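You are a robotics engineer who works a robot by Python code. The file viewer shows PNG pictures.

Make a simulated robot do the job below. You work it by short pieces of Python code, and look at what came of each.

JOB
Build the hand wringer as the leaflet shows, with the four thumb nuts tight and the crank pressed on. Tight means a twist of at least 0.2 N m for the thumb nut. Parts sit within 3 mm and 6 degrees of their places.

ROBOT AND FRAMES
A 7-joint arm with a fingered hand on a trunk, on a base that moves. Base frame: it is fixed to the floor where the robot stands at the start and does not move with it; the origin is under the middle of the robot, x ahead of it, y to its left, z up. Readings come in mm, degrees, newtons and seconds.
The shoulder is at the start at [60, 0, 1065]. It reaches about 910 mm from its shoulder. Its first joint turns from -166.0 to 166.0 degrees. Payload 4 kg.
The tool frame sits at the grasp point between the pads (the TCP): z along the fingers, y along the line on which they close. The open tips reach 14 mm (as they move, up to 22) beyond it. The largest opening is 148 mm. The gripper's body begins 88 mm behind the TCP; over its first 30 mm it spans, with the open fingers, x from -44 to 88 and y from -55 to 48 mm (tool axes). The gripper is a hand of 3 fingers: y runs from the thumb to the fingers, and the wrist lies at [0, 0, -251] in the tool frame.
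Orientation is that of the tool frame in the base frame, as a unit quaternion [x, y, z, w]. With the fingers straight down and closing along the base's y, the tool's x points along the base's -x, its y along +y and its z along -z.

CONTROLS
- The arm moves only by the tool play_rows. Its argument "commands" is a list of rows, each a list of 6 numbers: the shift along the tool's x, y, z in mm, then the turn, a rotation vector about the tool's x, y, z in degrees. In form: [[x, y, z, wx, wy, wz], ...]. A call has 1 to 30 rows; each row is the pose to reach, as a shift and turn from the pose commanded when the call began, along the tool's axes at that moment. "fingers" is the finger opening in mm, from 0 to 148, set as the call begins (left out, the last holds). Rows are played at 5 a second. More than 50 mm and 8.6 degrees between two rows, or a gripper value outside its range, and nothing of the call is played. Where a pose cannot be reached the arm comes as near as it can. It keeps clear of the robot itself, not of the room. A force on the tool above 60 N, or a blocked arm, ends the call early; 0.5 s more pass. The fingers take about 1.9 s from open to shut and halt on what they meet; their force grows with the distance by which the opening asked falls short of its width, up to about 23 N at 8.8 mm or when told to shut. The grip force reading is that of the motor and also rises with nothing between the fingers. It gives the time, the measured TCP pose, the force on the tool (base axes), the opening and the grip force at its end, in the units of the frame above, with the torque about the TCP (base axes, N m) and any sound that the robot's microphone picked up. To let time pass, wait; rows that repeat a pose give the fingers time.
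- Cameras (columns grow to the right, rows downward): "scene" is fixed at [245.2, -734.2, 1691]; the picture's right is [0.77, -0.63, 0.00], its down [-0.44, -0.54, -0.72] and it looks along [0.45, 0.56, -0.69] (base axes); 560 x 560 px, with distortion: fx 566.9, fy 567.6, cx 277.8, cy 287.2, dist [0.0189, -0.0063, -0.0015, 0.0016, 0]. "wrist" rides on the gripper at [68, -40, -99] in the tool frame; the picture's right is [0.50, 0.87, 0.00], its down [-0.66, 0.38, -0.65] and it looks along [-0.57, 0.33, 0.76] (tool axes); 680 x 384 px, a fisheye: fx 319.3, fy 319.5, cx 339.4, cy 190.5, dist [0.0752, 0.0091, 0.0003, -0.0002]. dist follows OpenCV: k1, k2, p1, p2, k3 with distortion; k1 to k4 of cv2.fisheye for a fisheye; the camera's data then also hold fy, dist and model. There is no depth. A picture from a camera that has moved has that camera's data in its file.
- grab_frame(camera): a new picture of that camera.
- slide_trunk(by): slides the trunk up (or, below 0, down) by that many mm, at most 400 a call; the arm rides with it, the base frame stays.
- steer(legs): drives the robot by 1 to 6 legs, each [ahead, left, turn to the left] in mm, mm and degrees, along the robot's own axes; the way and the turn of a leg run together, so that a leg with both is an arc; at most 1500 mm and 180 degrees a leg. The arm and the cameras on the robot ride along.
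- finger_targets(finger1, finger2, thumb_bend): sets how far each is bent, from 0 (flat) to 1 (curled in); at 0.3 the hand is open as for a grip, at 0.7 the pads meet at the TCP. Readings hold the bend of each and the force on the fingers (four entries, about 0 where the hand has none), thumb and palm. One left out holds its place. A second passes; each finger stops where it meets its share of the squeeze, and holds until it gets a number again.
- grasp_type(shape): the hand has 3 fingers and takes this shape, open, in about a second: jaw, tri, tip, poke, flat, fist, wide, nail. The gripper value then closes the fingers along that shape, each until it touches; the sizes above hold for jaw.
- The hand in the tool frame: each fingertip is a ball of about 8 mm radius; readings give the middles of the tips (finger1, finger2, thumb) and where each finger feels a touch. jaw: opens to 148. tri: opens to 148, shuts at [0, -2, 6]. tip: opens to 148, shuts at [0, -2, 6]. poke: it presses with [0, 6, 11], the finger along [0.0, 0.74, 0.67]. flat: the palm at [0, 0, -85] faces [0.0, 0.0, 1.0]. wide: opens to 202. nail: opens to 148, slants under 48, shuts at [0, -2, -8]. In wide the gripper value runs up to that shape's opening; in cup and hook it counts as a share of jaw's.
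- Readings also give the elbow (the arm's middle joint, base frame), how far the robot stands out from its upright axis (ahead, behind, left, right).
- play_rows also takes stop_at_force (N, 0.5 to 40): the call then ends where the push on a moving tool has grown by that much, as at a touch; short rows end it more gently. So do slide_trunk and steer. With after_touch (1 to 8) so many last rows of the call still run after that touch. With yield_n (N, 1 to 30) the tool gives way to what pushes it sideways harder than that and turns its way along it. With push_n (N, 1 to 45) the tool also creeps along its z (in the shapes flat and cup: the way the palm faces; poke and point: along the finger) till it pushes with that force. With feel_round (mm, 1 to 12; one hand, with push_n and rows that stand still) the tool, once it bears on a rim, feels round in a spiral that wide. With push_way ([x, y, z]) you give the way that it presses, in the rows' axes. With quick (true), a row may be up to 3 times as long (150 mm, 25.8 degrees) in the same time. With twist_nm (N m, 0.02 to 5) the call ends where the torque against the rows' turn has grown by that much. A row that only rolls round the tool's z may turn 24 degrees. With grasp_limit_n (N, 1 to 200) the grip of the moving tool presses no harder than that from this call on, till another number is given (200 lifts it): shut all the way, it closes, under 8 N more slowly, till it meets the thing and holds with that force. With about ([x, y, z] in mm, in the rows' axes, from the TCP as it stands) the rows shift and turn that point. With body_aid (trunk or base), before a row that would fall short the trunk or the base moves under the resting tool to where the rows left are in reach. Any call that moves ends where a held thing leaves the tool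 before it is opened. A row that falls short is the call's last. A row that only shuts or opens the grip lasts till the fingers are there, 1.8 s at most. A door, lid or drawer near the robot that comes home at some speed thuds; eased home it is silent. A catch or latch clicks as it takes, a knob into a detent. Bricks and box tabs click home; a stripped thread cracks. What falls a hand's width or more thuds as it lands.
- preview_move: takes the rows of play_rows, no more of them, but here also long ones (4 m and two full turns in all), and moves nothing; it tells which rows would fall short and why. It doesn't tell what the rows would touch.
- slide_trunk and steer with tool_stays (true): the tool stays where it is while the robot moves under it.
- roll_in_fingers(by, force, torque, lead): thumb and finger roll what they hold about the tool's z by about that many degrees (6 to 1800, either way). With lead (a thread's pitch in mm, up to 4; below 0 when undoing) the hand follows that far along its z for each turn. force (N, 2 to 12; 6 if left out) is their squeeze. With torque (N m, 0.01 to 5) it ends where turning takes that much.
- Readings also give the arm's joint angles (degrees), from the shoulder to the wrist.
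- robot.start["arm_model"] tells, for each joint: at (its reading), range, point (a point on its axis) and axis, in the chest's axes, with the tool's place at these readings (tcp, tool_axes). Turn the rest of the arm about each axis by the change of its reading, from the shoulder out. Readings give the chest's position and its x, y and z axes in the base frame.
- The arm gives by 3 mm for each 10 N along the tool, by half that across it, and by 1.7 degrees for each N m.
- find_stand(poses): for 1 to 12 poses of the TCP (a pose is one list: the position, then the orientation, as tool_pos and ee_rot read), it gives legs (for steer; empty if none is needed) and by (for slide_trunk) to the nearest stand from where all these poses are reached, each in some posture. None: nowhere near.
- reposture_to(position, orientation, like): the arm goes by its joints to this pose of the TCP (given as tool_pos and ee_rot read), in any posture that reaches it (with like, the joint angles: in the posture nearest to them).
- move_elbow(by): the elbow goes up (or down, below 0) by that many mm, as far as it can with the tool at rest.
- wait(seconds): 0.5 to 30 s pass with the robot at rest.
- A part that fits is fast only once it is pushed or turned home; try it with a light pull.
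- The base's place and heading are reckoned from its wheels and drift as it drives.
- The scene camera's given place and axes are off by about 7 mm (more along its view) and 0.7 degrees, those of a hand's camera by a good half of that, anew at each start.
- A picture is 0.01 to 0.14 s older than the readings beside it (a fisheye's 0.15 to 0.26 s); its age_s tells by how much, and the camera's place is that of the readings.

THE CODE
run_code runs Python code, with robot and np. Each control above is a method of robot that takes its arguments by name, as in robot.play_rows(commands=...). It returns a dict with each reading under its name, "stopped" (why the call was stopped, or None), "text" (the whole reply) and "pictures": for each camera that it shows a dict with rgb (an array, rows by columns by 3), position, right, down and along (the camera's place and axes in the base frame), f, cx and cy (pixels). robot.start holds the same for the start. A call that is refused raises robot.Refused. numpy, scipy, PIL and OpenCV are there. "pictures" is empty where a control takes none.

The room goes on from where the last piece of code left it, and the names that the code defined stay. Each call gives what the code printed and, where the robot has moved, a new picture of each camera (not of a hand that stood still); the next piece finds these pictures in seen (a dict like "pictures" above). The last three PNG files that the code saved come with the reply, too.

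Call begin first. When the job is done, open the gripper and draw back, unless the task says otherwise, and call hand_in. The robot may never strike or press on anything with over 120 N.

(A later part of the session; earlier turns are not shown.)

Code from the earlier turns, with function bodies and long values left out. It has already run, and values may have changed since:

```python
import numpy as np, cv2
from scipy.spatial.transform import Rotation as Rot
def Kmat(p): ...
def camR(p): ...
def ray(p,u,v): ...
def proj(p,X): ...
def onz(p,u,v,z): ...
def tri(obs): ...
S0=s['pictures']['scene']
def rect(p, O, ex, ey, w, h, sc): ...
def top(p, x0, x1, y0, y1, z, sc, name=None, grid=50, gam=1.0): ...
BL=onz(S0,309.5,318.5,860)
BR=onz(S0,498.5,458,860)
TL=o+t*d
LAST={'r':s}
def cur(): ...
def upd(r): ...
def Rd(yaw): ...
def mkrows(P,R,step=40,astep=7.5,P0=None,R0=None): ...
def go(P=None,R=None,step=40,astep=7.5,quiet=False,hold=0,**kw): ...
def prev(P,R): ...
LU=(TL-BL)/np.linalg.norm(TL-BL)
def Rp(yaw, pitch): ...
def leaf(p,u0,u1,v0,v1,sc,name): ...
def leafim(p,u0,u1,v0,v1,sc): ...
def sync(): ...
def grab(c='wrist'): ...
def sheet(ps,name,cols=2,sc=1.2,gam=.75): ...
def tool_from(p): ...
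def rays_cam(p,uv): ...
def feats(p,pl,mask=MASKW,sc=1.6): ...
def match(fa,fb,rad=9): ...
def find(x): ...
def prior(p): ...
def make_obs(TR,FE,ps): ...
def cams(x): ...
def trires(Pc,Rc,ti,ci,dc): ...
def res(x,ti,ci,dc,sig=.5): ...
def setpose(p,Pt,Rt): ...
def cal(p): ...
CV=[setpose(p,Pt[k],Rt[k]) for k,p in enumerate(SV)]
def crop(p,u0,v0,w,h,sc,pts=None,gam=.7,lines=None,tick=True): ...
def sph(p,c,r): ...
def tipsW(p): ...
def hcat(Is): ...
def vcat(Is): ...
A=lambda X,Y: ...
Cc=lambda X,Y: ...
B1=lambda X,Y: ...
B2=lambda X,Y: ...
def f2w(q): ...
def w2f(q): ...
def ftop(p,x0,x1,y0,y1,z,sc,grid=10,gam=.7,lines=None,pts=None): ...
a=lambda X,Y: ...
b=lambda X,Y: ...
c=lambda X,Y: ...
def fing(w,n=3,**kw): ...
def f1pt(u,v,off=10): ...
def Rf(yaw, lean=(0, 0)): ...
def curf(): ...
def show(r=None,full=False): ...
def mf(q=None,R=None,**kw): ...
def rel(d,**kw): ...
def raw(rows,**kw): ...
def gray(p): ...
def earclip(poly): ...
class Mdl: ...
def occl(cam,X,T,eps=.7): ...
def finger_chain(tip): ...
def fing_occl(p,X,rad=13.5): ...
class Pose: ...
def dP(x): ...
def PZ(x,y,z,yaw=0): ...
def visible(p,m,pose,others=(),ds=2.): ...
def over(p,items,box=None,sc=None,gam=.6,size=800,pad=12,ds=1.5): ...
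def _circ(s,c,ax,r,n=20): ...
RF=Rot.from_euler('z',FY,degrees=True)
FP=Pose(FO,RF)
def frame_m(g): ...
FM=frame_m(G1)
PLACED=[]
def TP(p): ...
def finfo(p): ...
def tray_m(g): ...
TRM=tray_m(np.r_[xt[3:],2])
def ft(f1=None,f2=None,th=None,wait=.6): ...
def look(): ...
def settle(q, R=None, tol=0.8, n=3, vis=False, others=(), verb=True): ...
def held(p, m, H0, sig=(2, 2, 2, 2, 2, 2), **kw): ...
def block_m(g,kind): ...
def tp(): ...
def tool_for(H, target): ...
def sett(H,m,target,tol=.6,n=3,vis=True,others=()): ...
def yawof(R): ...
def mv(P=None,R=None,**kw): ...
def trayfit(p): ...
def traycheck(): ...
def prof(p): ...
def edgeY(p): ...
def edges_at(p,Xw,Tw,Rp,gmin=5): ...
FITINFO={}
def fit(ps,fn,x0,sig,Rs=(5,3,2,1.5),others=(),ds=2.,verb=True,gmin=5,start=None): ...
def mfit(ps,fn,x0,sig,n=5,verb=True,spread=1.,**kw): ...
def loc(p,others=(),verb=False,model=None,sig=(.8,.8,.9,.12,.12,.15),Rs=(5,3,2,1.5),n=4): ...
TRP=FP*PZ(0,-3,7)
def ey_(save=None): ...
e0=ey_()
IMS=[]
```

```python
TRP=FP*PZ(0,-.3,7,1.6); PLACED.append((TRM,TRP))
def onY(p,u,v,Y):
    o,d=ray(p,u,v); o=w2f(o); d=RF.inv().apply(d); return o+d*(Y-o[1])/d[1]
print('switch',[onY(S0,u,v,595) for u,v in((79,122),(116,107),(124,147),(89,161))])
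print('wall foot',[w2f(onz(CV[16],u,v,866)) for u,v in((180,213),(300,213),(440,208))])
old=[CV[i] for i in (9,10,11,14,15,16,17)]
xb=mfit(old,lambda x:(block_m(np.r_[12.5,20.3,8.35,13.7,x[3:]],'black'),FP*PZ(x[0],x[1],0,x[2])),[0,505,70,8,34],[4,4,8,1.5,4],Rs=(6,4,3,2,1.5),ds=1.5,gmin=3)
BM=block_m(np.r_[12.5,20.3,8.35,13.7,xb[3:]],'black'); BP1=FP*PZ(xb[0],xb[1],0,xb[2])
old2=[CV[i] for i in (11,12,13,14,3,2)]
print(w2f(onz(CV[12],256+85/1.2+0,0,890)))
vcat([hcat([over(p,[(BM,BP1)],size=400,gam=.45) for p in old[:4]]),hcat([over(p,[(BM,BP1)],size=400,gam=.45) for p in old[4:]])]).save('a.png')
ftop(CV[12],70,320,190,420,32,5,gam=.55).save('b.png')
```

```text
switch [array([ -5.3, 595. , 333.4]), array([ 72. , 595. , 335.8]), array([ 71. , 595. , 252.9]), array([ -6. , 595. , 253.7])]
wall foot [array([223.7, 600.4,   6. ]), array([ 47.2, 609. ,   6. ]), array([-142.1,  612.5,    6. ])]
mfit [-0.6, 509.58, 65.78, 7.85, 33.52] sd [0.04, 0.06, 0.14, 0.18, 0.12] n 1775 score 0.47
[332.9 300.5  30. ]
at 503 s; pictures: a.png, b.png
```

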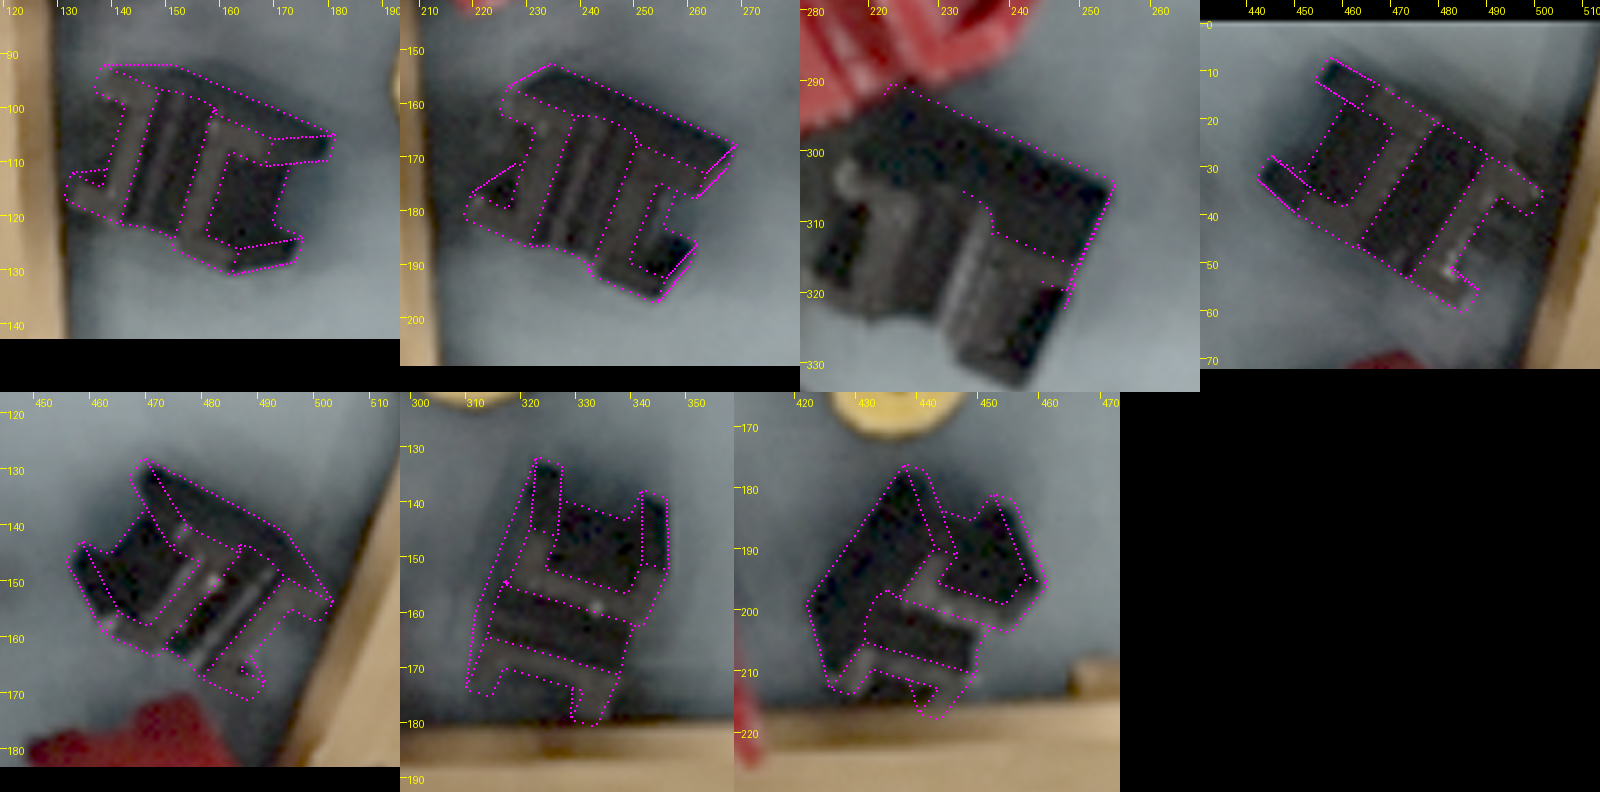

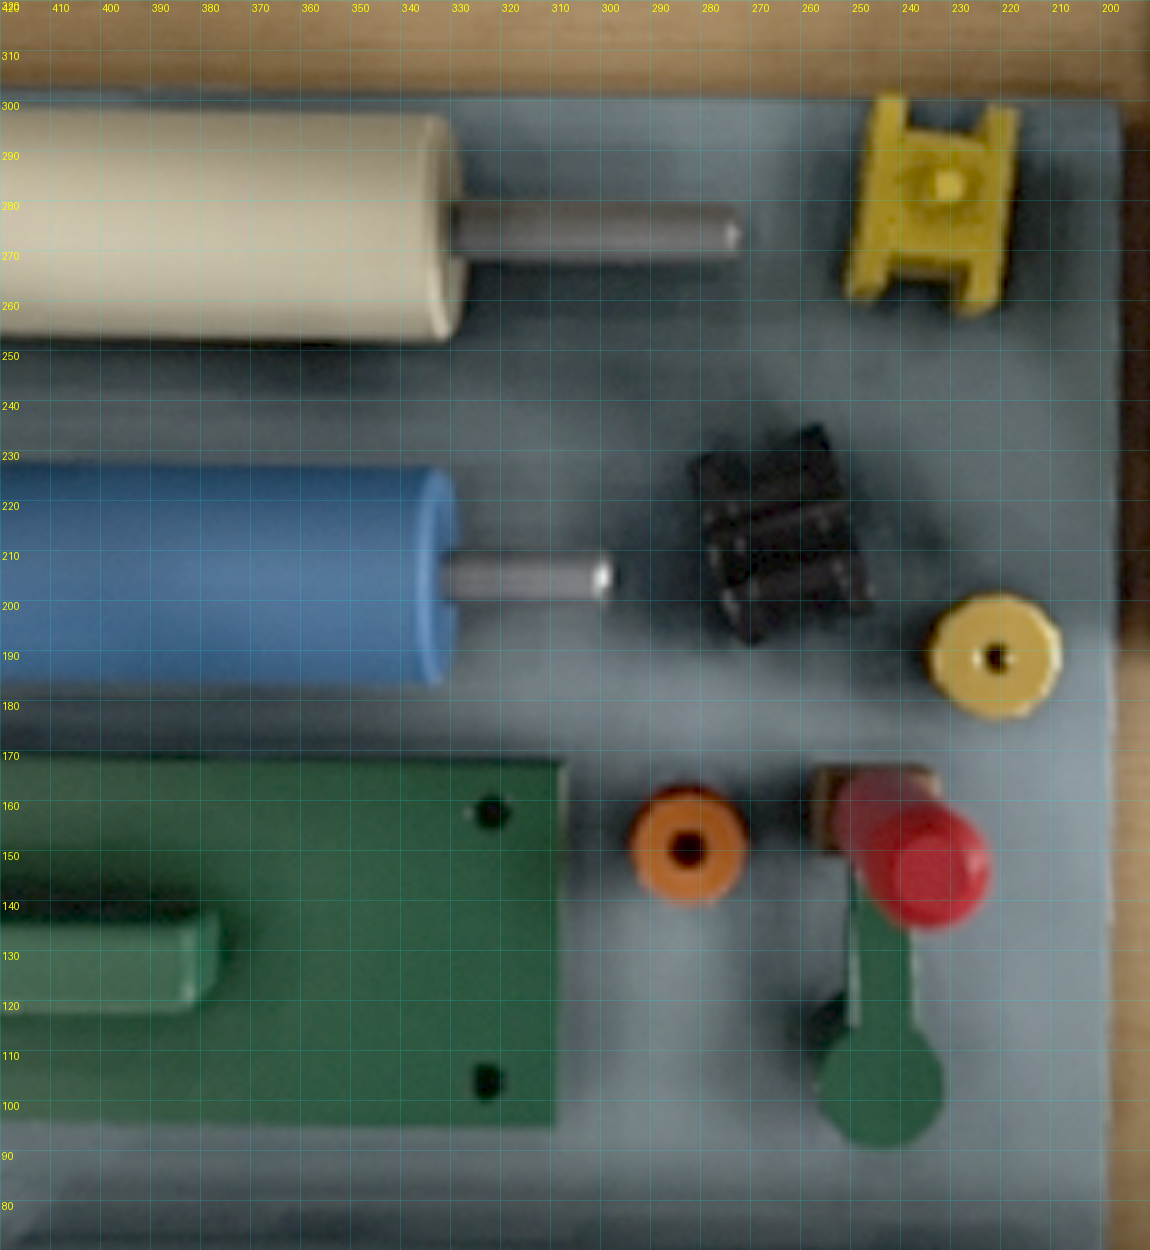

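```python
MAT=[CV[i] for i in range(9,18)]
def bm(kind,z0,z1): return block_m(np.r_[12.5,20.3,8.35,13.7,z0,z1],kind)
BM=bm('black',0,25.6); RM=bm('red',0,45.5); YM=bm('yellow',0,21)
OBJ={}
def fitobj(name,m,x0,sig=(4,4,1,8),ps=None,n=4,**kw):
    x=mfit(ps or MAT,lambda x:(m,FP*PZ(*x)),x0,sig,n=n,**{**dict(Rs=(6,4,3,2,1.5),ds=2,gmin=3),**kw}); OBJ[name]=(m,FP*PZ(*x)); return x
fitobj('black1',BM,[-.6,509.6,7.9,65.8],(1,1,1,2),n=1)
fitobj('black2',BM,[213,266,7.9,-16],ps=[CV[i] for i in(11,12,13,14)])
fitobj('red1',RM,[-124.2,297.9,8,-.5],(1,1,1,2),n=1)
fitobj('red2',RM,[60,512,8,115],ps=[CV[i] for i in(9,10,11,14,15,16,17)])
fitobj('yel1',YM,[-70.5,299.4,8,-16.2],(1,1,1,2),n=1)
fitobj('yel2',YM,[281,234,8,-7],ps=[CV[i] for i in(11,12,13)])
def nut_m(g): 
    m=Mdl(); m.cyl((0,0),2,g[1],g[2],g[0],ends=(1,)); m.circ((0,0,g[2]),2,2.6); m.cyl((0,0),2,0,g[1],7,ends=(),sil=False); return m
x=fit(MAT,lambda x:(nut_m(x[2:]),FP*PZ(x[0],x[1],7.9)),[-130.6,370.8,12.5,6,16],[1,1,1,2,2],Rs=(3,2,1.5),ds=1.5); NM=nut_m(x[2:]); NG=x[2:]
for n_,q in dict(nut1=(-130.6,370.8),nut2=(-130.4,223.7),nut3=(12.2,451.6),nut4=(189,222)).items(): fitobj(n_,NM,[*q,7.9,0],(2,2,1,.01),n=1,Rs=(4,3,2))
def or_m(g):
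    m=Mdl(); m.cyl((0,0),2,0,g[1],g[0]); m.circ((0,0,g[1]),2,g[2]); return m
x=fit(MAT,lambda x:(or_m(x[2:]),FP*PZ(x[0],x[1],7.9)),[150.4,281.9,11.5,21,3.7],[1,1,1,2,1],Rs=(3,2,1.5),ds=1.5); OM=or_m(x[2:]); OG=x[2:]
for n_,q in dict(or1=(-81.1,263.4),or2=(150.4,281.9)).items(): fitobj(n_,OM,[*q,7.9,0],(2,2,1,.01),n=1,Rs=(4,3,2))
def roll_m(g):
    R_,L,r_,a,b=g; m=Mdl(); m.cyl((0,0),1,-L,L,R_); m.cyl((0,0),1,L,a,r_,ends=(1,)); m.cyl((0,0),1,-b,-L,r_,ends=(0,)); return m
psr=[CV[i] for i in(11,12,13,14,16,17)]
x=mfit(psr,lambda x:(roll_m(x[4:]),FP*PZ(*x[:4])),[206,446,30,-.7,22,114,5.5,148,148],[3,3,2,1,2,3,1,4,4],n=2,Rs=(6,4,3,2)); OBJ['blue']=(roll_m(x[4:]),FP*PZ(*x[:4])); BLG=x[4:]
x=mfit(psr,lambda x:(roll_m(x[4:]),FP*PZ(*x[:4])),[276,446,30,-.7,22,114,5.5,148,175],[3,3,2,1,2,3,1,4,4],n=2,Rs=(6,4,3,2)); OBJ['cream']=(roll_m(x[4:]),FP*PZ(*x[:4])); CRG=x[4:]
def plate_m(g):
    a,b,t,ra,rb,rh,hr=g; m=Mdl(); m.box(-a,a,-b,b,-t,0); m.box(-ra,ra,-rb,rb,0,rh)
    for s_ in(-1,1):
        for u in(-1,1): m.circ((28*s_,125.2*u,0),2,hr)
    return m
x=mfit(MAT,lambda x:(plate_m(x[4:]),FP*PZ(*x[:4])),[129.6,449.1,19.8,-.9,39,140,10,9,70,16,3.4],[1,1,1,.5,2,3,3,1,2,2,.5],n=2,Rs=(6,4,3,2)); OBJ['plate']=(plate_m(x[4:]),FP*PZ(*x[:4])); PLG=x[4:]
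def board_m(g):
    a,b,t,hr=g; m=Mdl(); m.box(-a,a,-b,b,-t,0)
    for u in(-1,1): m.circ((0,75*u,0),2,hr)
    return m
PB=lambda x:Pose(x[:3],Rot.from_euler('yxz',x[3:6],degrees=True))
x=mfit(MAT,lambda x:(board_m(x[6:]),FP*PB(x)),[-88.2,420,22.1,-11,0,.5,20,94,10,4],[1,1,1,3,1,.5,1,2,2,.5],n=2,Rs=(4,3,2)); BDM=board_m(x[6:]); BDG=x[6:]; OBJ['board1']=(BDM,FP*PB(x))
x=mfit(MAT,lambda x:(BDM,FP*PB(x)),[-22.1,572,20.8,9,0,87.3],[1,1,1,3,1,.5],n=2,Rs=(4,3,2)); OBJ['board2']=(BDM,FP*PB(x))
its=list(OBJ.values())
over(CV[10],its,box=(130,0,430,330),sc=3.6).save('a.png'); over(CV[11],its,box=(130,10,430,330),sc=3.6).save('b.png')
```

```text
mfit [-0.6, 509.6, 7.88, 65.75] sd [0.05, 0.08, 0.13, 0.16] n 1258 score 0.48
mfit [212.59, 263.19, 7.63, 15.81] sd [0.08, 0.1, 0.22, 0.25] n 790 score 0.39
mfit [-124.25, 297.91, 8.27, -0.72] sd [0.07, 0.04, 0.12, 0.13] n 1241 score 0.57
mfit [56.76, 509.88, 7.55, 112.11] sd [0.04, 0.05, 0.1, 0.12] n 1720 score 0.60
mfit [-70.52, 299.46, 8.54, -15.84] sd [0.08, 0.05, 0.17, 0.16] n 848 score 0.53
mfit [281.95, 231.51, 6.79, -7.73] sd [0.12, 0.13, 0.29, 0.24] n 530 score 0.54
fit [-130.6, 370.31, 12.82, 6.0, 15.74] sd [0.1, 0.07, 0.06, 2.0, 0.21] n 371 / 386 score 0.68
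mfit [-130.59, 370.22, 7.94, 0.0] sd [0.09, 0.07, 0.19, 0.01] n 364 score 0.68
mfit [-130.45, 223.38, 7.98, -0.0] sd [0.1, 0.13, 0.24, 0.01] n 204 score 0.69
mfit [11.86, 451.05, 8.02, -0.0] sd [0.06, 0.07, 0.14, 0.01] n 476 score 0.85
mfit [187.95, 218.5, 7.93, 0.0] sd [0.09, 0.13, 0.21, 0.01] n 356 score 0.53
fit [149.62, 281.94, 10.95, 22.22, 3.69] sd [0.05, 0.06, 0.04, 0.14, 0.08] n 697 / 745 score 0.71
mfit [-81.58, 263.09, 7.4, 0.0] sd [0.08, 0.09, 0.2, 0.01] n 296 score 0.71
mfit [149.61, 282.06, 8.29, -0.0] sd [0.06, 0.07, 0.15, 0.01] n 495 score 0.72
mfit [206.3, 447.21, 30.09, -0.95, 21.97, 113.88, 3.1, 149.1, 149.03] sd [0.04, 0.17, 0.09, 0.02, 0.03, 0.17, 0.07, 0.48, 0.21] n 1895 score 0.46
mfit [276.37, 448.19, 30.25, -0.84, 21.96, 117.6, 5.75, 148.18, 175.21] sd [0.05, 0.16, 0.11, 0.02, 0.03, 0.16, 0.06, 0.46, 0.21] n 1856 score 0.50
mfit [128.94, 449.21, 20.07, -0.75, 38.02, 140.31, 11.48, 8.63, 69.68, 18.64, 3.54] sd [0.02, 0.04, 0.05, 0.01, 0.02, 0.05, 0.11, 0.03, 0.08, 0.08, 0.04] n 5890 score 0.54
mfit [-88.9, 419.37, 22.39, -14.01, -0.45, 0.44, 20.09, 93.85, 9.52, 4.2] sd [0.03, 0.06, 0.07, 0.19, 0.06, 0.03, 0.04, 0.07, 0.1, 0.07] n 1953 score 0.77
mfit [-22.98, 571.66, 20.94, 10.09, -0.11, 87.67] sd [0.06, 0.09, 0.11, 0.11, 0.09, 0.07] n 1877 score 0.80
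at 503 s; pictures: a.png, b.png
```

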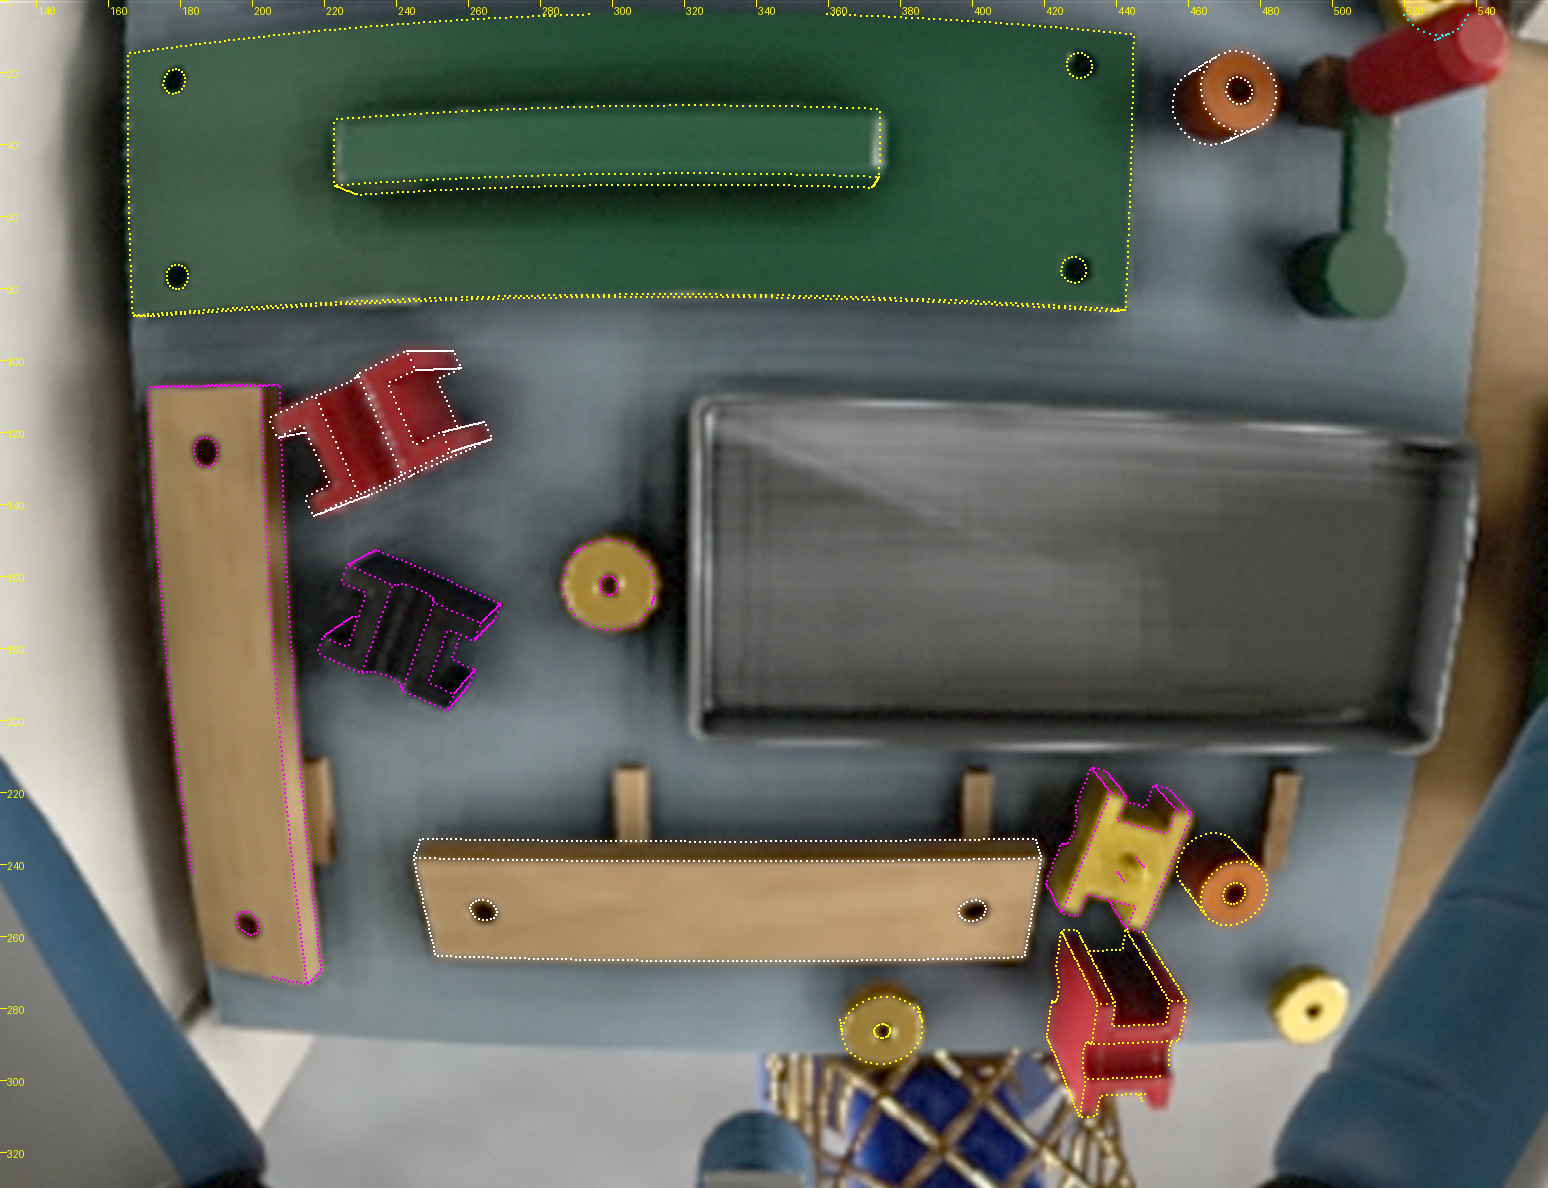

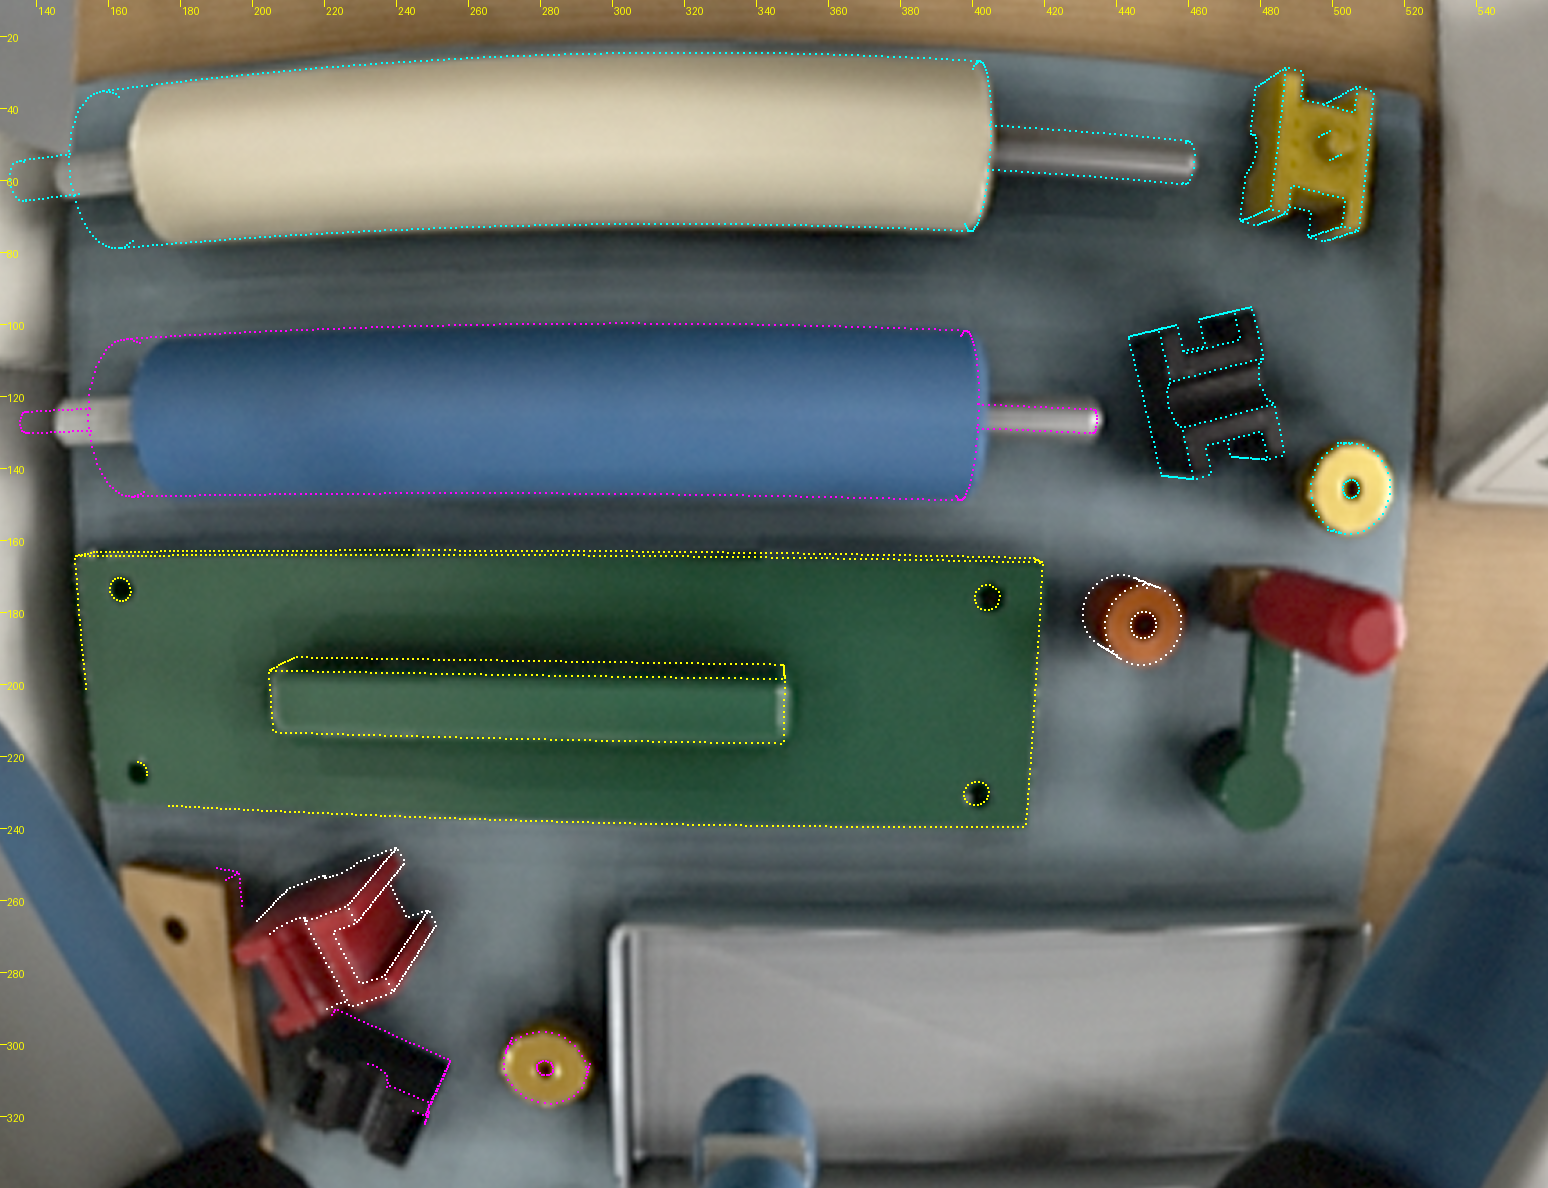

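```python
x=mfit(psr,lambda x:(roll_m(x[4:]),FP*PZ(*x[:4])),[276.3,437,30.2,-.85,22,106,6,139,164],[1,3,1,.3,.5,3,.3,4,4],n=3,Rs=(6,4,3,2)); OBJ['cream']=(roll_m(x[4:]),FP*PZ(*x[:4])); CRG=x[4:]
x=mfit(psr,lambda x:(roll_m(np.r_[x[4:6],6,x[6],x[6]]),FP*PZ(*x[:4])),[206.2,437,30.1,-.9,22,106,139],[1,3,1,.3,.5,3,3],n=3,Rs=(6,4,3,2)); BLG=np.r_[x[4:6],6,x[6],x[6]]; OBJ['blue']=(roll_m(BLG),FP*PZ(*x[:4]))
def crank_m(g):
    hr,hh,L,aw,at,gr,gh=g; m=Mdl(); m.cyl((0,0),2,0,hh,hr); m.box(hr*.8,L,-aw,aw,hh-at,hh); m.cyl((L,0),2,hh,hh+gh,gr,ends=(0,)); return m
psc=[CV[i] for i in(10,11,12,13,14,15,3,0)]
x=mfit(psc,lambda x:(crank_m(x[3:]),FP*PZ(x[0],x[1],8,x[2])),[103,243.2,-1,12,23,53,6,7,9.5,49],[1,1,2,1,2,2,1,2,1,2],n=3,Rs=(4,3,2),ds=1.5); CKG=x[3:]; OBJ['crank']=(crank_m(CKG),FP*PZ(x[0],x[1],8,x[2]))
FIX=Mdl()
for y_ in (245,344,445,545): FIX.box(-80,-45,y_-5,y_+5,8,14.5)
FIX.box(147,167,232,254,8,25); FIX.box(-200,330,600,610,0,520); FIX.box(-8,74,580,600,250,338)
for x_ in (206,276):
    for s_ in(-1,1): FIX.box(x_+s_*20-4,x_+s_*20+4,370,505,8,15)
LEAF=Mdl(); a_,b_,c_,d_=[w2f(v) for v in (BL,BR,BR+LU*300,TL)]; LEAF.T=[[a_,b_,c_],[a_,c_,d_]]
from scipy.spatial import cKDTree
def cloud(m,po,ds=2.):
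    T=np.array(m.T,float); out=[]
    for t in T:
        n=int(max(np.linalg.norm(t[1]-t[0]),np.linalg.norm(t[2]-t[0]),np.linalg.norm(t[2]-t[1]))/ds)+1
        n1=min(int(np.linalg.norm(t[1]-t[0])/ds)+1,n); n2=min(int(np.linalg.norm(t[2]-t[0])/ds)+1,n)
        u,v=np.meshgrid(np.linspace(0,1,n1+1),np.linspace(0,1,n2+1)); k=u+v<=1.0001
        out+= [t[0]+u[k][:,None]*(t[1]-t[0])+v[k][:,None]*(t[2]-t[0]),np.linspace(t[1],t[2],n+1)]
    return po(np.concatenate(out))
KD={}
def kd(name):
    m,po=ALLOBJ()[name]; key=(name,id(po))
    if key not in KD: KD[key]=(cKDTree(cloud(m,po,5. if name in('fix','leaf') and name=='leaf' else 2.5)),po)
    return KD[key][0]
def ALLOBJ(): return {**OBJ,'fix':(FIX,FP),'leaf':(LEAF,FP),'frame':(FM,FP),'tray':(TRM,TRP)}
FDIR=[np.array([.866,.5,0]),np.array([-.866,.5,0]),np.array([0,-1.,0])]
def hand_spheres(rs):
    C=[];Rr=[];N=[]
    for k,(r_,e_) in enumerate(zip(rs,FDIR)):
        ch=np.array(finger_chain(e_*r_+[0,0,np.interp(r_,[84,96,108],[6,0,-12])]))
        for i,(ra,rb) in enumerate([(11,11.5),(11,10),(10.5,9)]):
            C+=list(np.linspace(ch[i],ch[i+1],7)); Rr+=list(np.linspace(ra,rb,7)); N+=['f%d.%d'%(k+1,i)]*7
    for z_,r_ in((-110,50),(-135,50),(-170,42),(-210,45),(-251,48)):
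        if z_==-110:
            for a in np.arange(12)*np.pi/6:
                for q in(0,18,36): C.append([q*np.cos(a),q*np.sin(a),-100]); Rr.append(15); N.append('palm')
        else: C.append([0,0,z_]); Rr.append(r_); N.append('body')
    for t in np.linspace(0,1,4): C.append(np.array([73,-42,-104.])*(1-t)+t*np.array([40,-23,-130.])); Rr.append(19-9*t); N.append('cam')
    return np.array(C,float),np.array(Rr),N
def clear(T,rs,skip=(),top=3):
    C,Rr,N=hand_spheres(rs); W=T(C); out=[]
    for name in ALLOBJ():
        if name in skip: continue
        d=kd(name).query(W,distance_upper_bound=90)[0]-Rr; j=d.argmin(); out.append((round(float(d[j]),1),name,N[j]))
    return sorted(out)[:top]
def blockgrasp(name,flip,h,yoff,xoff=0):
    # tool pose: tips h above the block's bottom; the block's middle at tool y=yoff
    po=OBJ[name][1]*PZ(0,0,0,180*flip); return po*Pose([xoff,-yoff,h+6],Rd(0))
for name in('black1','black2'):
    for flip in(0,1):
        for rs,yo in(((26,26,38),-11.3),((33,33,33),-6.3),((20,20,42),-15)):
            T=blockgrasp(name,flip,15,yo); print(name,flip,rs,'yaw %.0f'%yawof(T.R),w2f(T.P),clear(T,rs,[name]))
vcat([over(CV[11],[OBJ[k] for k in('cream','blue','crank')],box=(130,10,430,250),sc=3.4),hcat([over(p,[OBJ['crank']],size=360) for p in psc[:4]])]).save('a.png')
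```

```text
mfit [276.18, 439.09, 30.44, -0.84, 21.94, 108.46, 5.75, 141.92, 166.04] sd [0.05, 0.09, 0.1, 0.02, 0.03, 0.09, 0.05, 0.32, 0.18] n 1819 score 0.56
mfit [206.27, 441.02, 29.6, -0.87, 22.04, 107.57, 142.41] sd [0.04, 0.08, 0.08, 0.02, 0.03, 0.08, 0.12] n 1851 score 0.54
mfit [103.3, 243.88, -1.01, 12.46, 25.34, 53.08, 6.03, 6.93, 10.03, 49.0] sd [0.05, 0.05, 0.08, 0.04, 0.09, 0.07, 0.06, 0.22, 0.04, 2.0] n 2113 score 0.62
black1 0 (26, 26, 38) yaw 66 [-10.9 514.2  28.9] [(-1.7, 'board2', 'f2.2'), (-0.1, 'red2', 'f3.1'), (17.8, 'fix', 'body')]
black1 0 (33, 33, 33) yaw 66 [ -6.3 512.2  28.9] [(-4.9, 'board2', 'f2.2'), (-1.7, 'red2', 'f3.1'), (18.9, 'fix', 'f2.0')]
black1 0 (20, 20, 42) yaw 66 [-14.3 515.8  28.9] [(0.9, 'red2', 'f3.1'), (1.3, 'board2', 'f2.2'), (16.5, 'fix', 'body')]
black1 1 (26, 26, 38) yaw -114 [  9.7 505.   28.9] [(-8.4, 'red2', 'f1.2'), (-7.7, 'fix', 'cam'), (2.4, 'nut3', 'f2.2')]
black1 1 (33, 33, 33) yaw -114 [  5.1 507.   28.9] [(-9.8, 'fix', 'cam'), (-4.3, 'red2', 'f1.2'), (-0.4, 'nut3', 'f2.2')]
black1 1 (20, 20, 42) yaw -114 [ 13.1 503.4  28.9] [(-8.8, 'red2', 'f1.2'), (-6.2, 'fix', 'cam'), (5.8, 'nut3', 'f2.2')]
black2 0 (26, 26, 38) yaw 16 [209.5 274.1  28.6] [(4.2, 'or2', 'f1.2'), (11.1, 'blue', 'f2.2'), (16.3, 'nut4', 'f3.2')]
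black2 0 (33, 33, 33) yaw 16 [210.9 269.3  28.6] [(1.3, 'or2', 'f1.2'), (16.3, 'nut4', 'f3.2'), (16.4, 'fix', 'f1.2')]
black2 0 (20, 20, 42) yaw 16 [208.5 277.6  28.6] [(6.6, 'blue', 'f2.2'), (7.4, 'or2', 'f1.2'), (16.3, 'nut4', 'f3.2')]
black2 1 (26, 26, 38) yaw -164 [215.7 252.3  28.6] [(-8.0, 'blue', 'f3.2'), (-4.5, 'nut4', 'f2.2'), (4.1, 'yel2', 'f1.2')]
black2 1 (33, 33, 33) yaw -164 [214.3 257.1  28.6] [(-8.5, 'blue', 'f3.2'), (-6.3, 'nut4', 'f2.2'), (1.3, 'yel2', 'f1.2')]
black2 1 (20, 20, 42) yaw -164 [216.7 248.8  28.6] [(-7.5, 'blue', 'f3.2'), (-2.6, 'nut4', 'f2.2'), (7.0, 'yel2', 'f1.2')]
at 503 s; pictures: a.png
```

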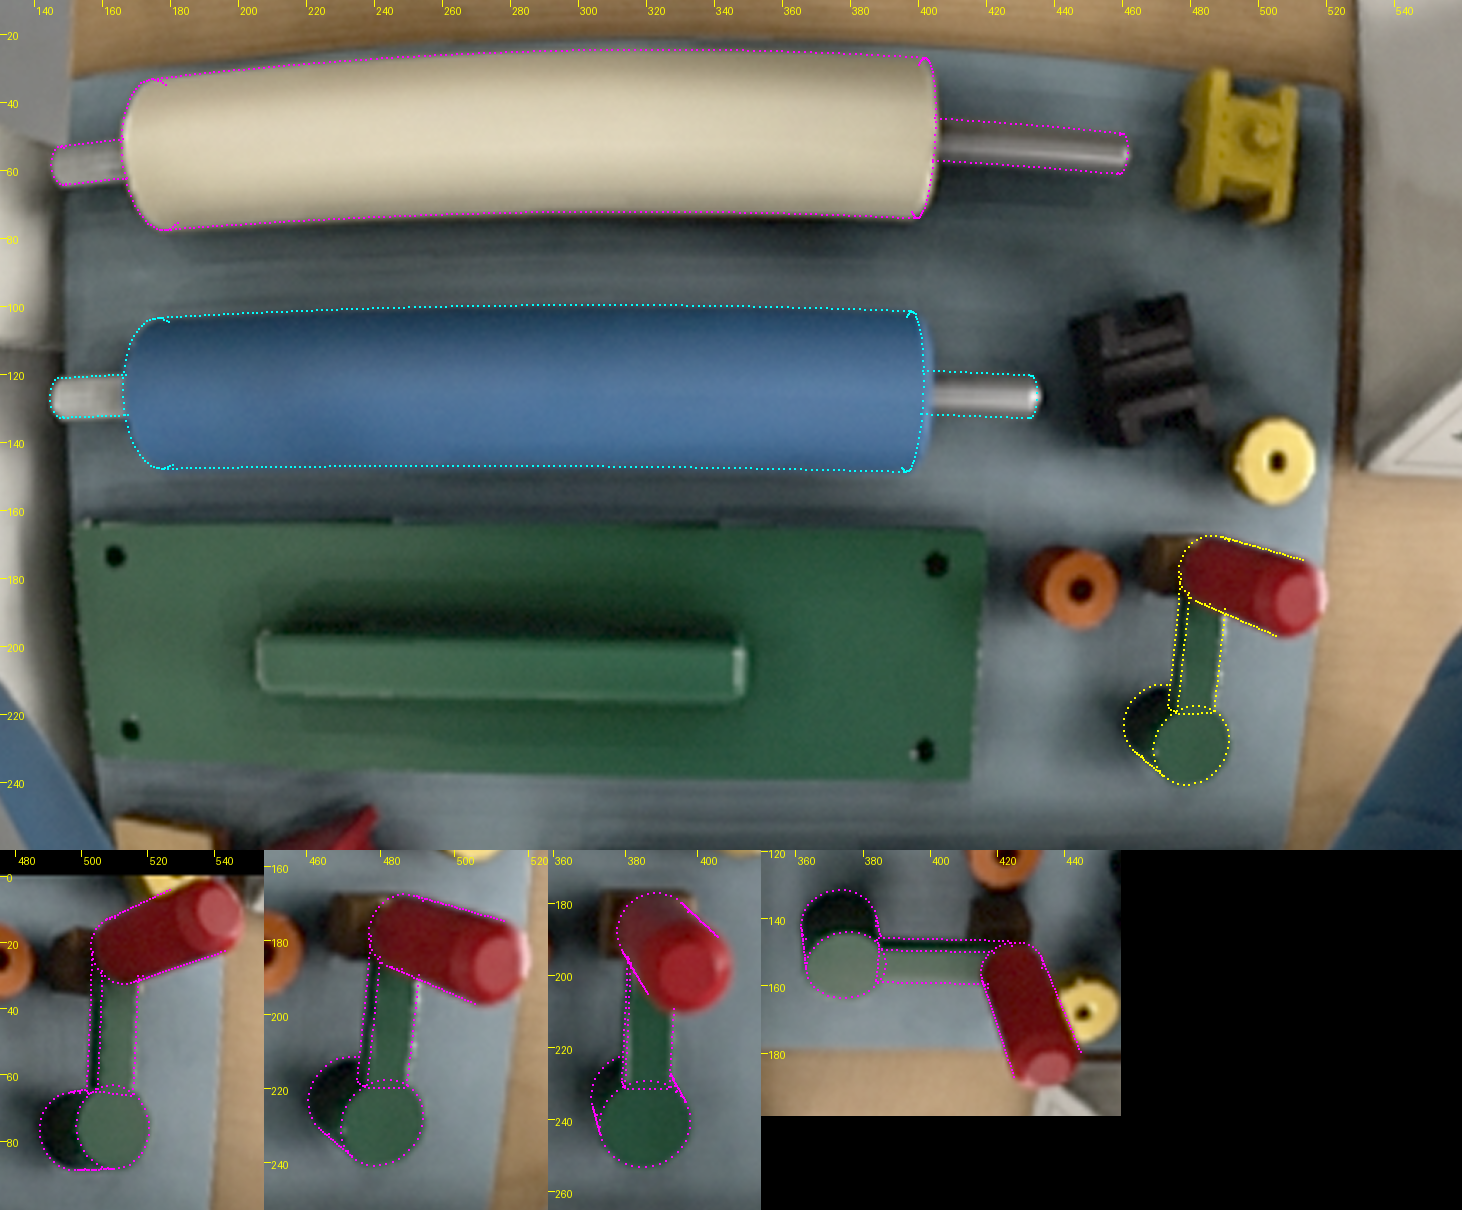

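```python
def goT(T,dz=0,**kw): return mv(T.P+[0,0,dz],T.R,**kw)
def refit(name,p,sig=(1.5,1.5,.5,2),n=3,Rs=(5,3,2,1.5),verb=True):
    m,po=OBJ[name]; oth=[v for k,v in OBJ.items() if k!=name and np.linalg.norm(v[1].P-po.P)<200]
    x=mfit([p],lambda x:(m,po*PZ(*x)),np.zeros(4),sig,n=n,Rs=Rs,ds=1.5,gmin=3,others=oth,verb=verb); return po*PZ(*x)
def nudge(p,Tg,g=.8):
    # move from the pose of picture p toward Tg, slowly
    T=TP(p); d=np.r_[T.R.inv().apply(Tg.P-T.P),(T.R.inv()*Tg.R).as_rotvec(degrees=True)]
    k=int(np.clip(max(np.linalg.norm(d[:3]),np.linalg.norm(d[3:])),2,25)); raw([d*g*(j+1)/k for j in range(k)]+[d*g]*2); return d
def hover(name,G,dz,tol=.7,n=4,**kw):
    # G: tool pose in the thing's frame; servo to dz above it using the thing as seen
    for i in range(n+1):
        p=look(); po=refit(name,p,verb=False,**kw); Tg=po*G; Tg=Pose(Tg.P+[0,0,dz],Tg.R); T=TP(p)
        e=RF.inv().apply(Tg.P-T.P); er=(T.R.inv()*Tg.R).as_rotvec(degrees=True)
        if (np.abs(e[:2]).max()<tol and abs(e[2])<2.5 and np.abs(er).max()<.8) or i==n: break
        nudge(p,Tg,.85 if i==0 else .7)
    print('hover',i,'err',e,er,'thing',FP.inv()*po,'score %.2f'%FITINFO['score']); return p,po,e
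mf([100,200,265],Rf(-90),quiet=True)
upd(robot.grasp_type(shape='jaw')); ft(.61,.61,.535,wait=2)
G=Pose([0,13.2,21],Rd(0)); T=OBJ['black2'][1]*G
print(clear(T,(25,25,39),['black2']))
goT(T,150,quiet=True); goT(T,45,step=20,hold=2)
p,po,e=hover('black2',G,32)
over(p,[(BM,po)],box=(140,40,400,260),sc=3.5,gam=.45).save('a.png'); print(LAST['r']['elbow'])
```

```text
tips [[20.7, 13.0, 6.0], [-21.4, 12.2, 5.7], [0.2, -39.1, 6.1]] ff [0.1, 0.0, 0.1, 0.0, 0.0, 0.1] None 
[(4.7, 'or2', 'f1.2'), (9.7, 'blue', 'f2.2'), (16.5, 'nut4', 'f3.2')]
t=517 f [210.1 274.4  73.7] yaw 15.9 z [0.002, 0.004] F [ 0.6 -0.3 -0.3] T [0.02, -0.01, 0.02] w 41.2 gf 0.1 j7 -80.8   ['mean force: [0.24, -0.04, -0.2]', "joints allow a turn about the tool's z of: [290.0, -100.0]"]
hover 2 err [-0.4  0.1  0.3] [-0.1 -0.1  0. ] thing ([211.2, 262.9, 7.7] | [0.0, 0.0, 16.83]) score 0.27
[517.0, -213.3, 1268.6]
at 521 s; pictures: scene, wrist, a.png
```

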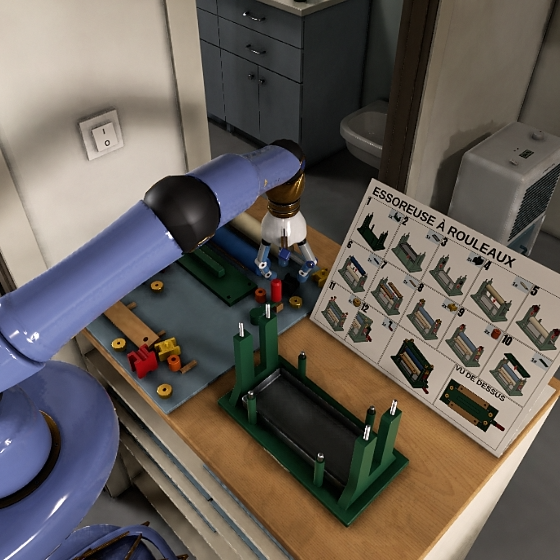

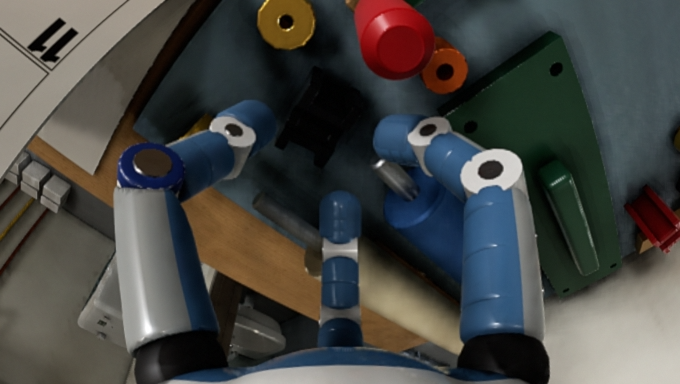

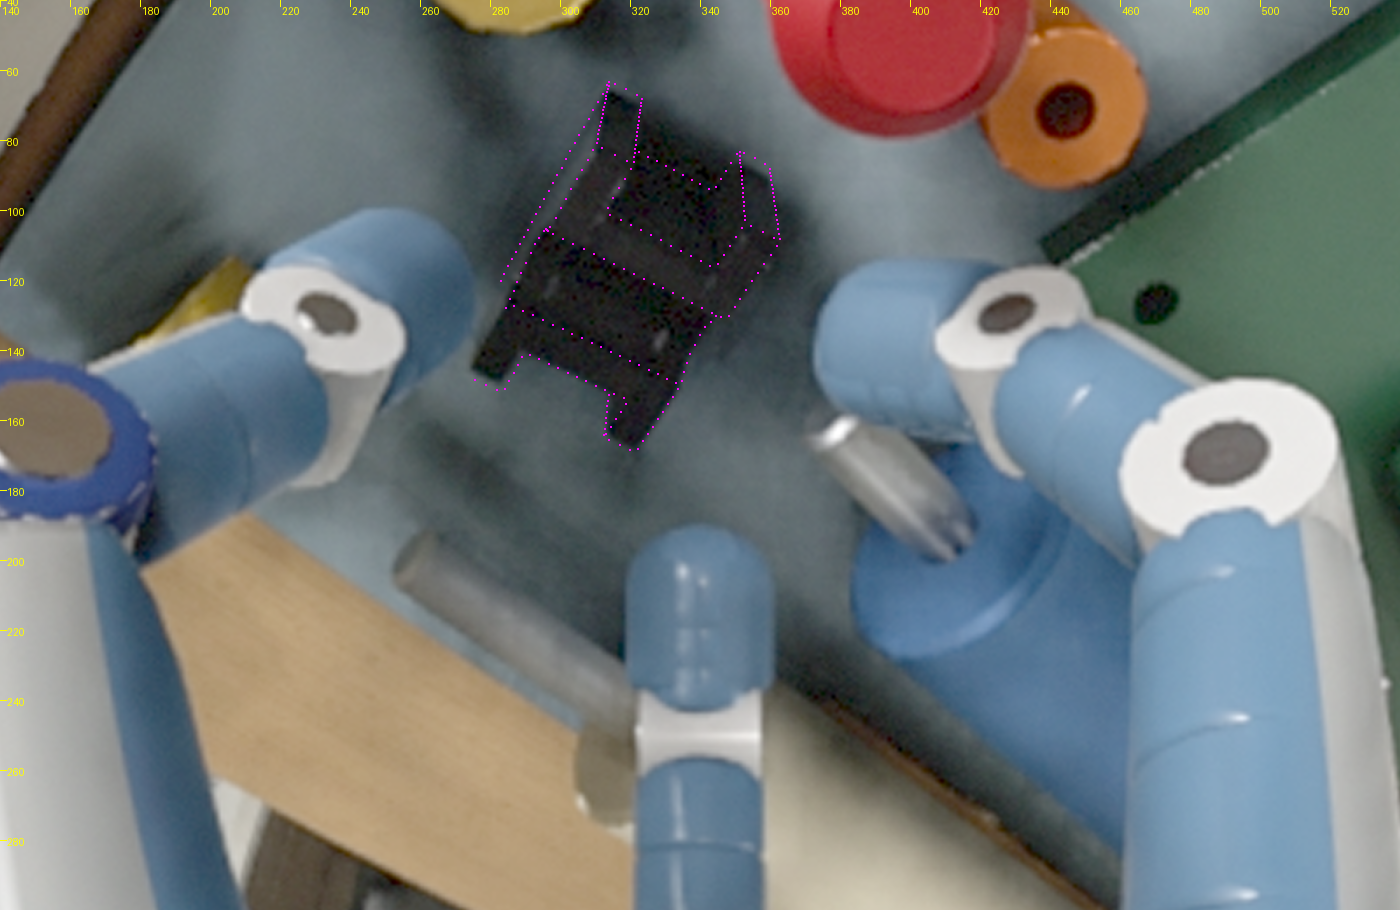

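```python
def down(d,step=1.5,f=2,hold=2,**kw):
    # straight along the vertical from the commanded pose
    v=cur()[1].inv().apply([0,0,-d]); n=int(np.ceil(abs(d)/step)); r=None
    while n>0:
        k=min(n,27); s1=v/np.ceil(abs(d)/step); n-=k
        r=raw([np.r_[s1*(j+1),0,0,0] for j in range(k)]+([np.r_[s1*k,0,0,0]]*hold if n==0 else []),**({'stop_at_force':f} if f else {}),**kw)
        if r['stopped']: break
    show(); return r
r=down(31)
p=look(); po=refit('black2',p); print('thing in tool',TP(p).inv()*po)
I1=over(p,[(BM,po)],box=(200,80,280,180),sc=4,gam=.45)
if not r['stopped']:
    ft(.655,.655,.65,wait=1); show()
    p=look(); H=TP(p).inv()*po; x=mfit([p],lambda x:(BM,TP(p)*H*PZ(*x)),[0,-2,0,0],[2,2,.5,3],n=4,ds=1.5,gmin=3); H=H*PZ(*x); print(H)
    vcat([I1,over(p,[(BM,TP(p)*H)],box=(200,80,280,180),sc=4,gam=.45)]).save('a.png')
```

```text
t=525 f [206.8 277.6  29.7] yaw 16.9 z [-0.002, -0.002] F [ 0.4  0.6 -0.3] T [-0.04, -0.02, 0.0] w 41.2 gf 0.1 j7 -80.7   ['mean force: [-0.06, -0.17, 0.26]', "joints allow a turn about the tool's z of: [290.0, -100.0]"]
mfit [-1.15, 1.19, 0.16, 0.37] sd [0.25, 0.09, 0.34, 0.19] n 275 score 0.21
thing in tool ([-0.1, -13.6, 22.0] | [-179.93, 0.05, -179.29])
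tips [[16.3, 12.9, 6.2], [-16.2, 13.2, 6.8], [-0.8, -25.6, 8.8]] ff [11.0, 11.3, 0.0, 0.0, 22.3, 0.0] [[16.3, 7.4, 6.7], [-16.1, 7.2, 6.9], [-0.4, -20.3, 8.3]] 
t=527 f [206.8 277.7  30. ] yaw 16.9 z [-0.002, -0.002] F [ 0.2 -0.   0.6] T [0.0, -0.03, -0.01] w 26.1 gf 22.1 j7 -80.6   ['mean force: [0.14, 0.18, 0.66]', 'touch: [[16.3, 7.4, 6.7], [-16.1, 7.2, 6.9], [-0.4, -20.3, 8.3]]']
mfit [-0.0, -1.58, 0.01, -1.9] sd [0.3, 0.14, 0.4, 0.37] n 222 score 0.10
([0.0, -15.2, 22.3] | [-179.92, 0.04, -177.39])
at 527 s; pictures: scene, wrist, a.png
```

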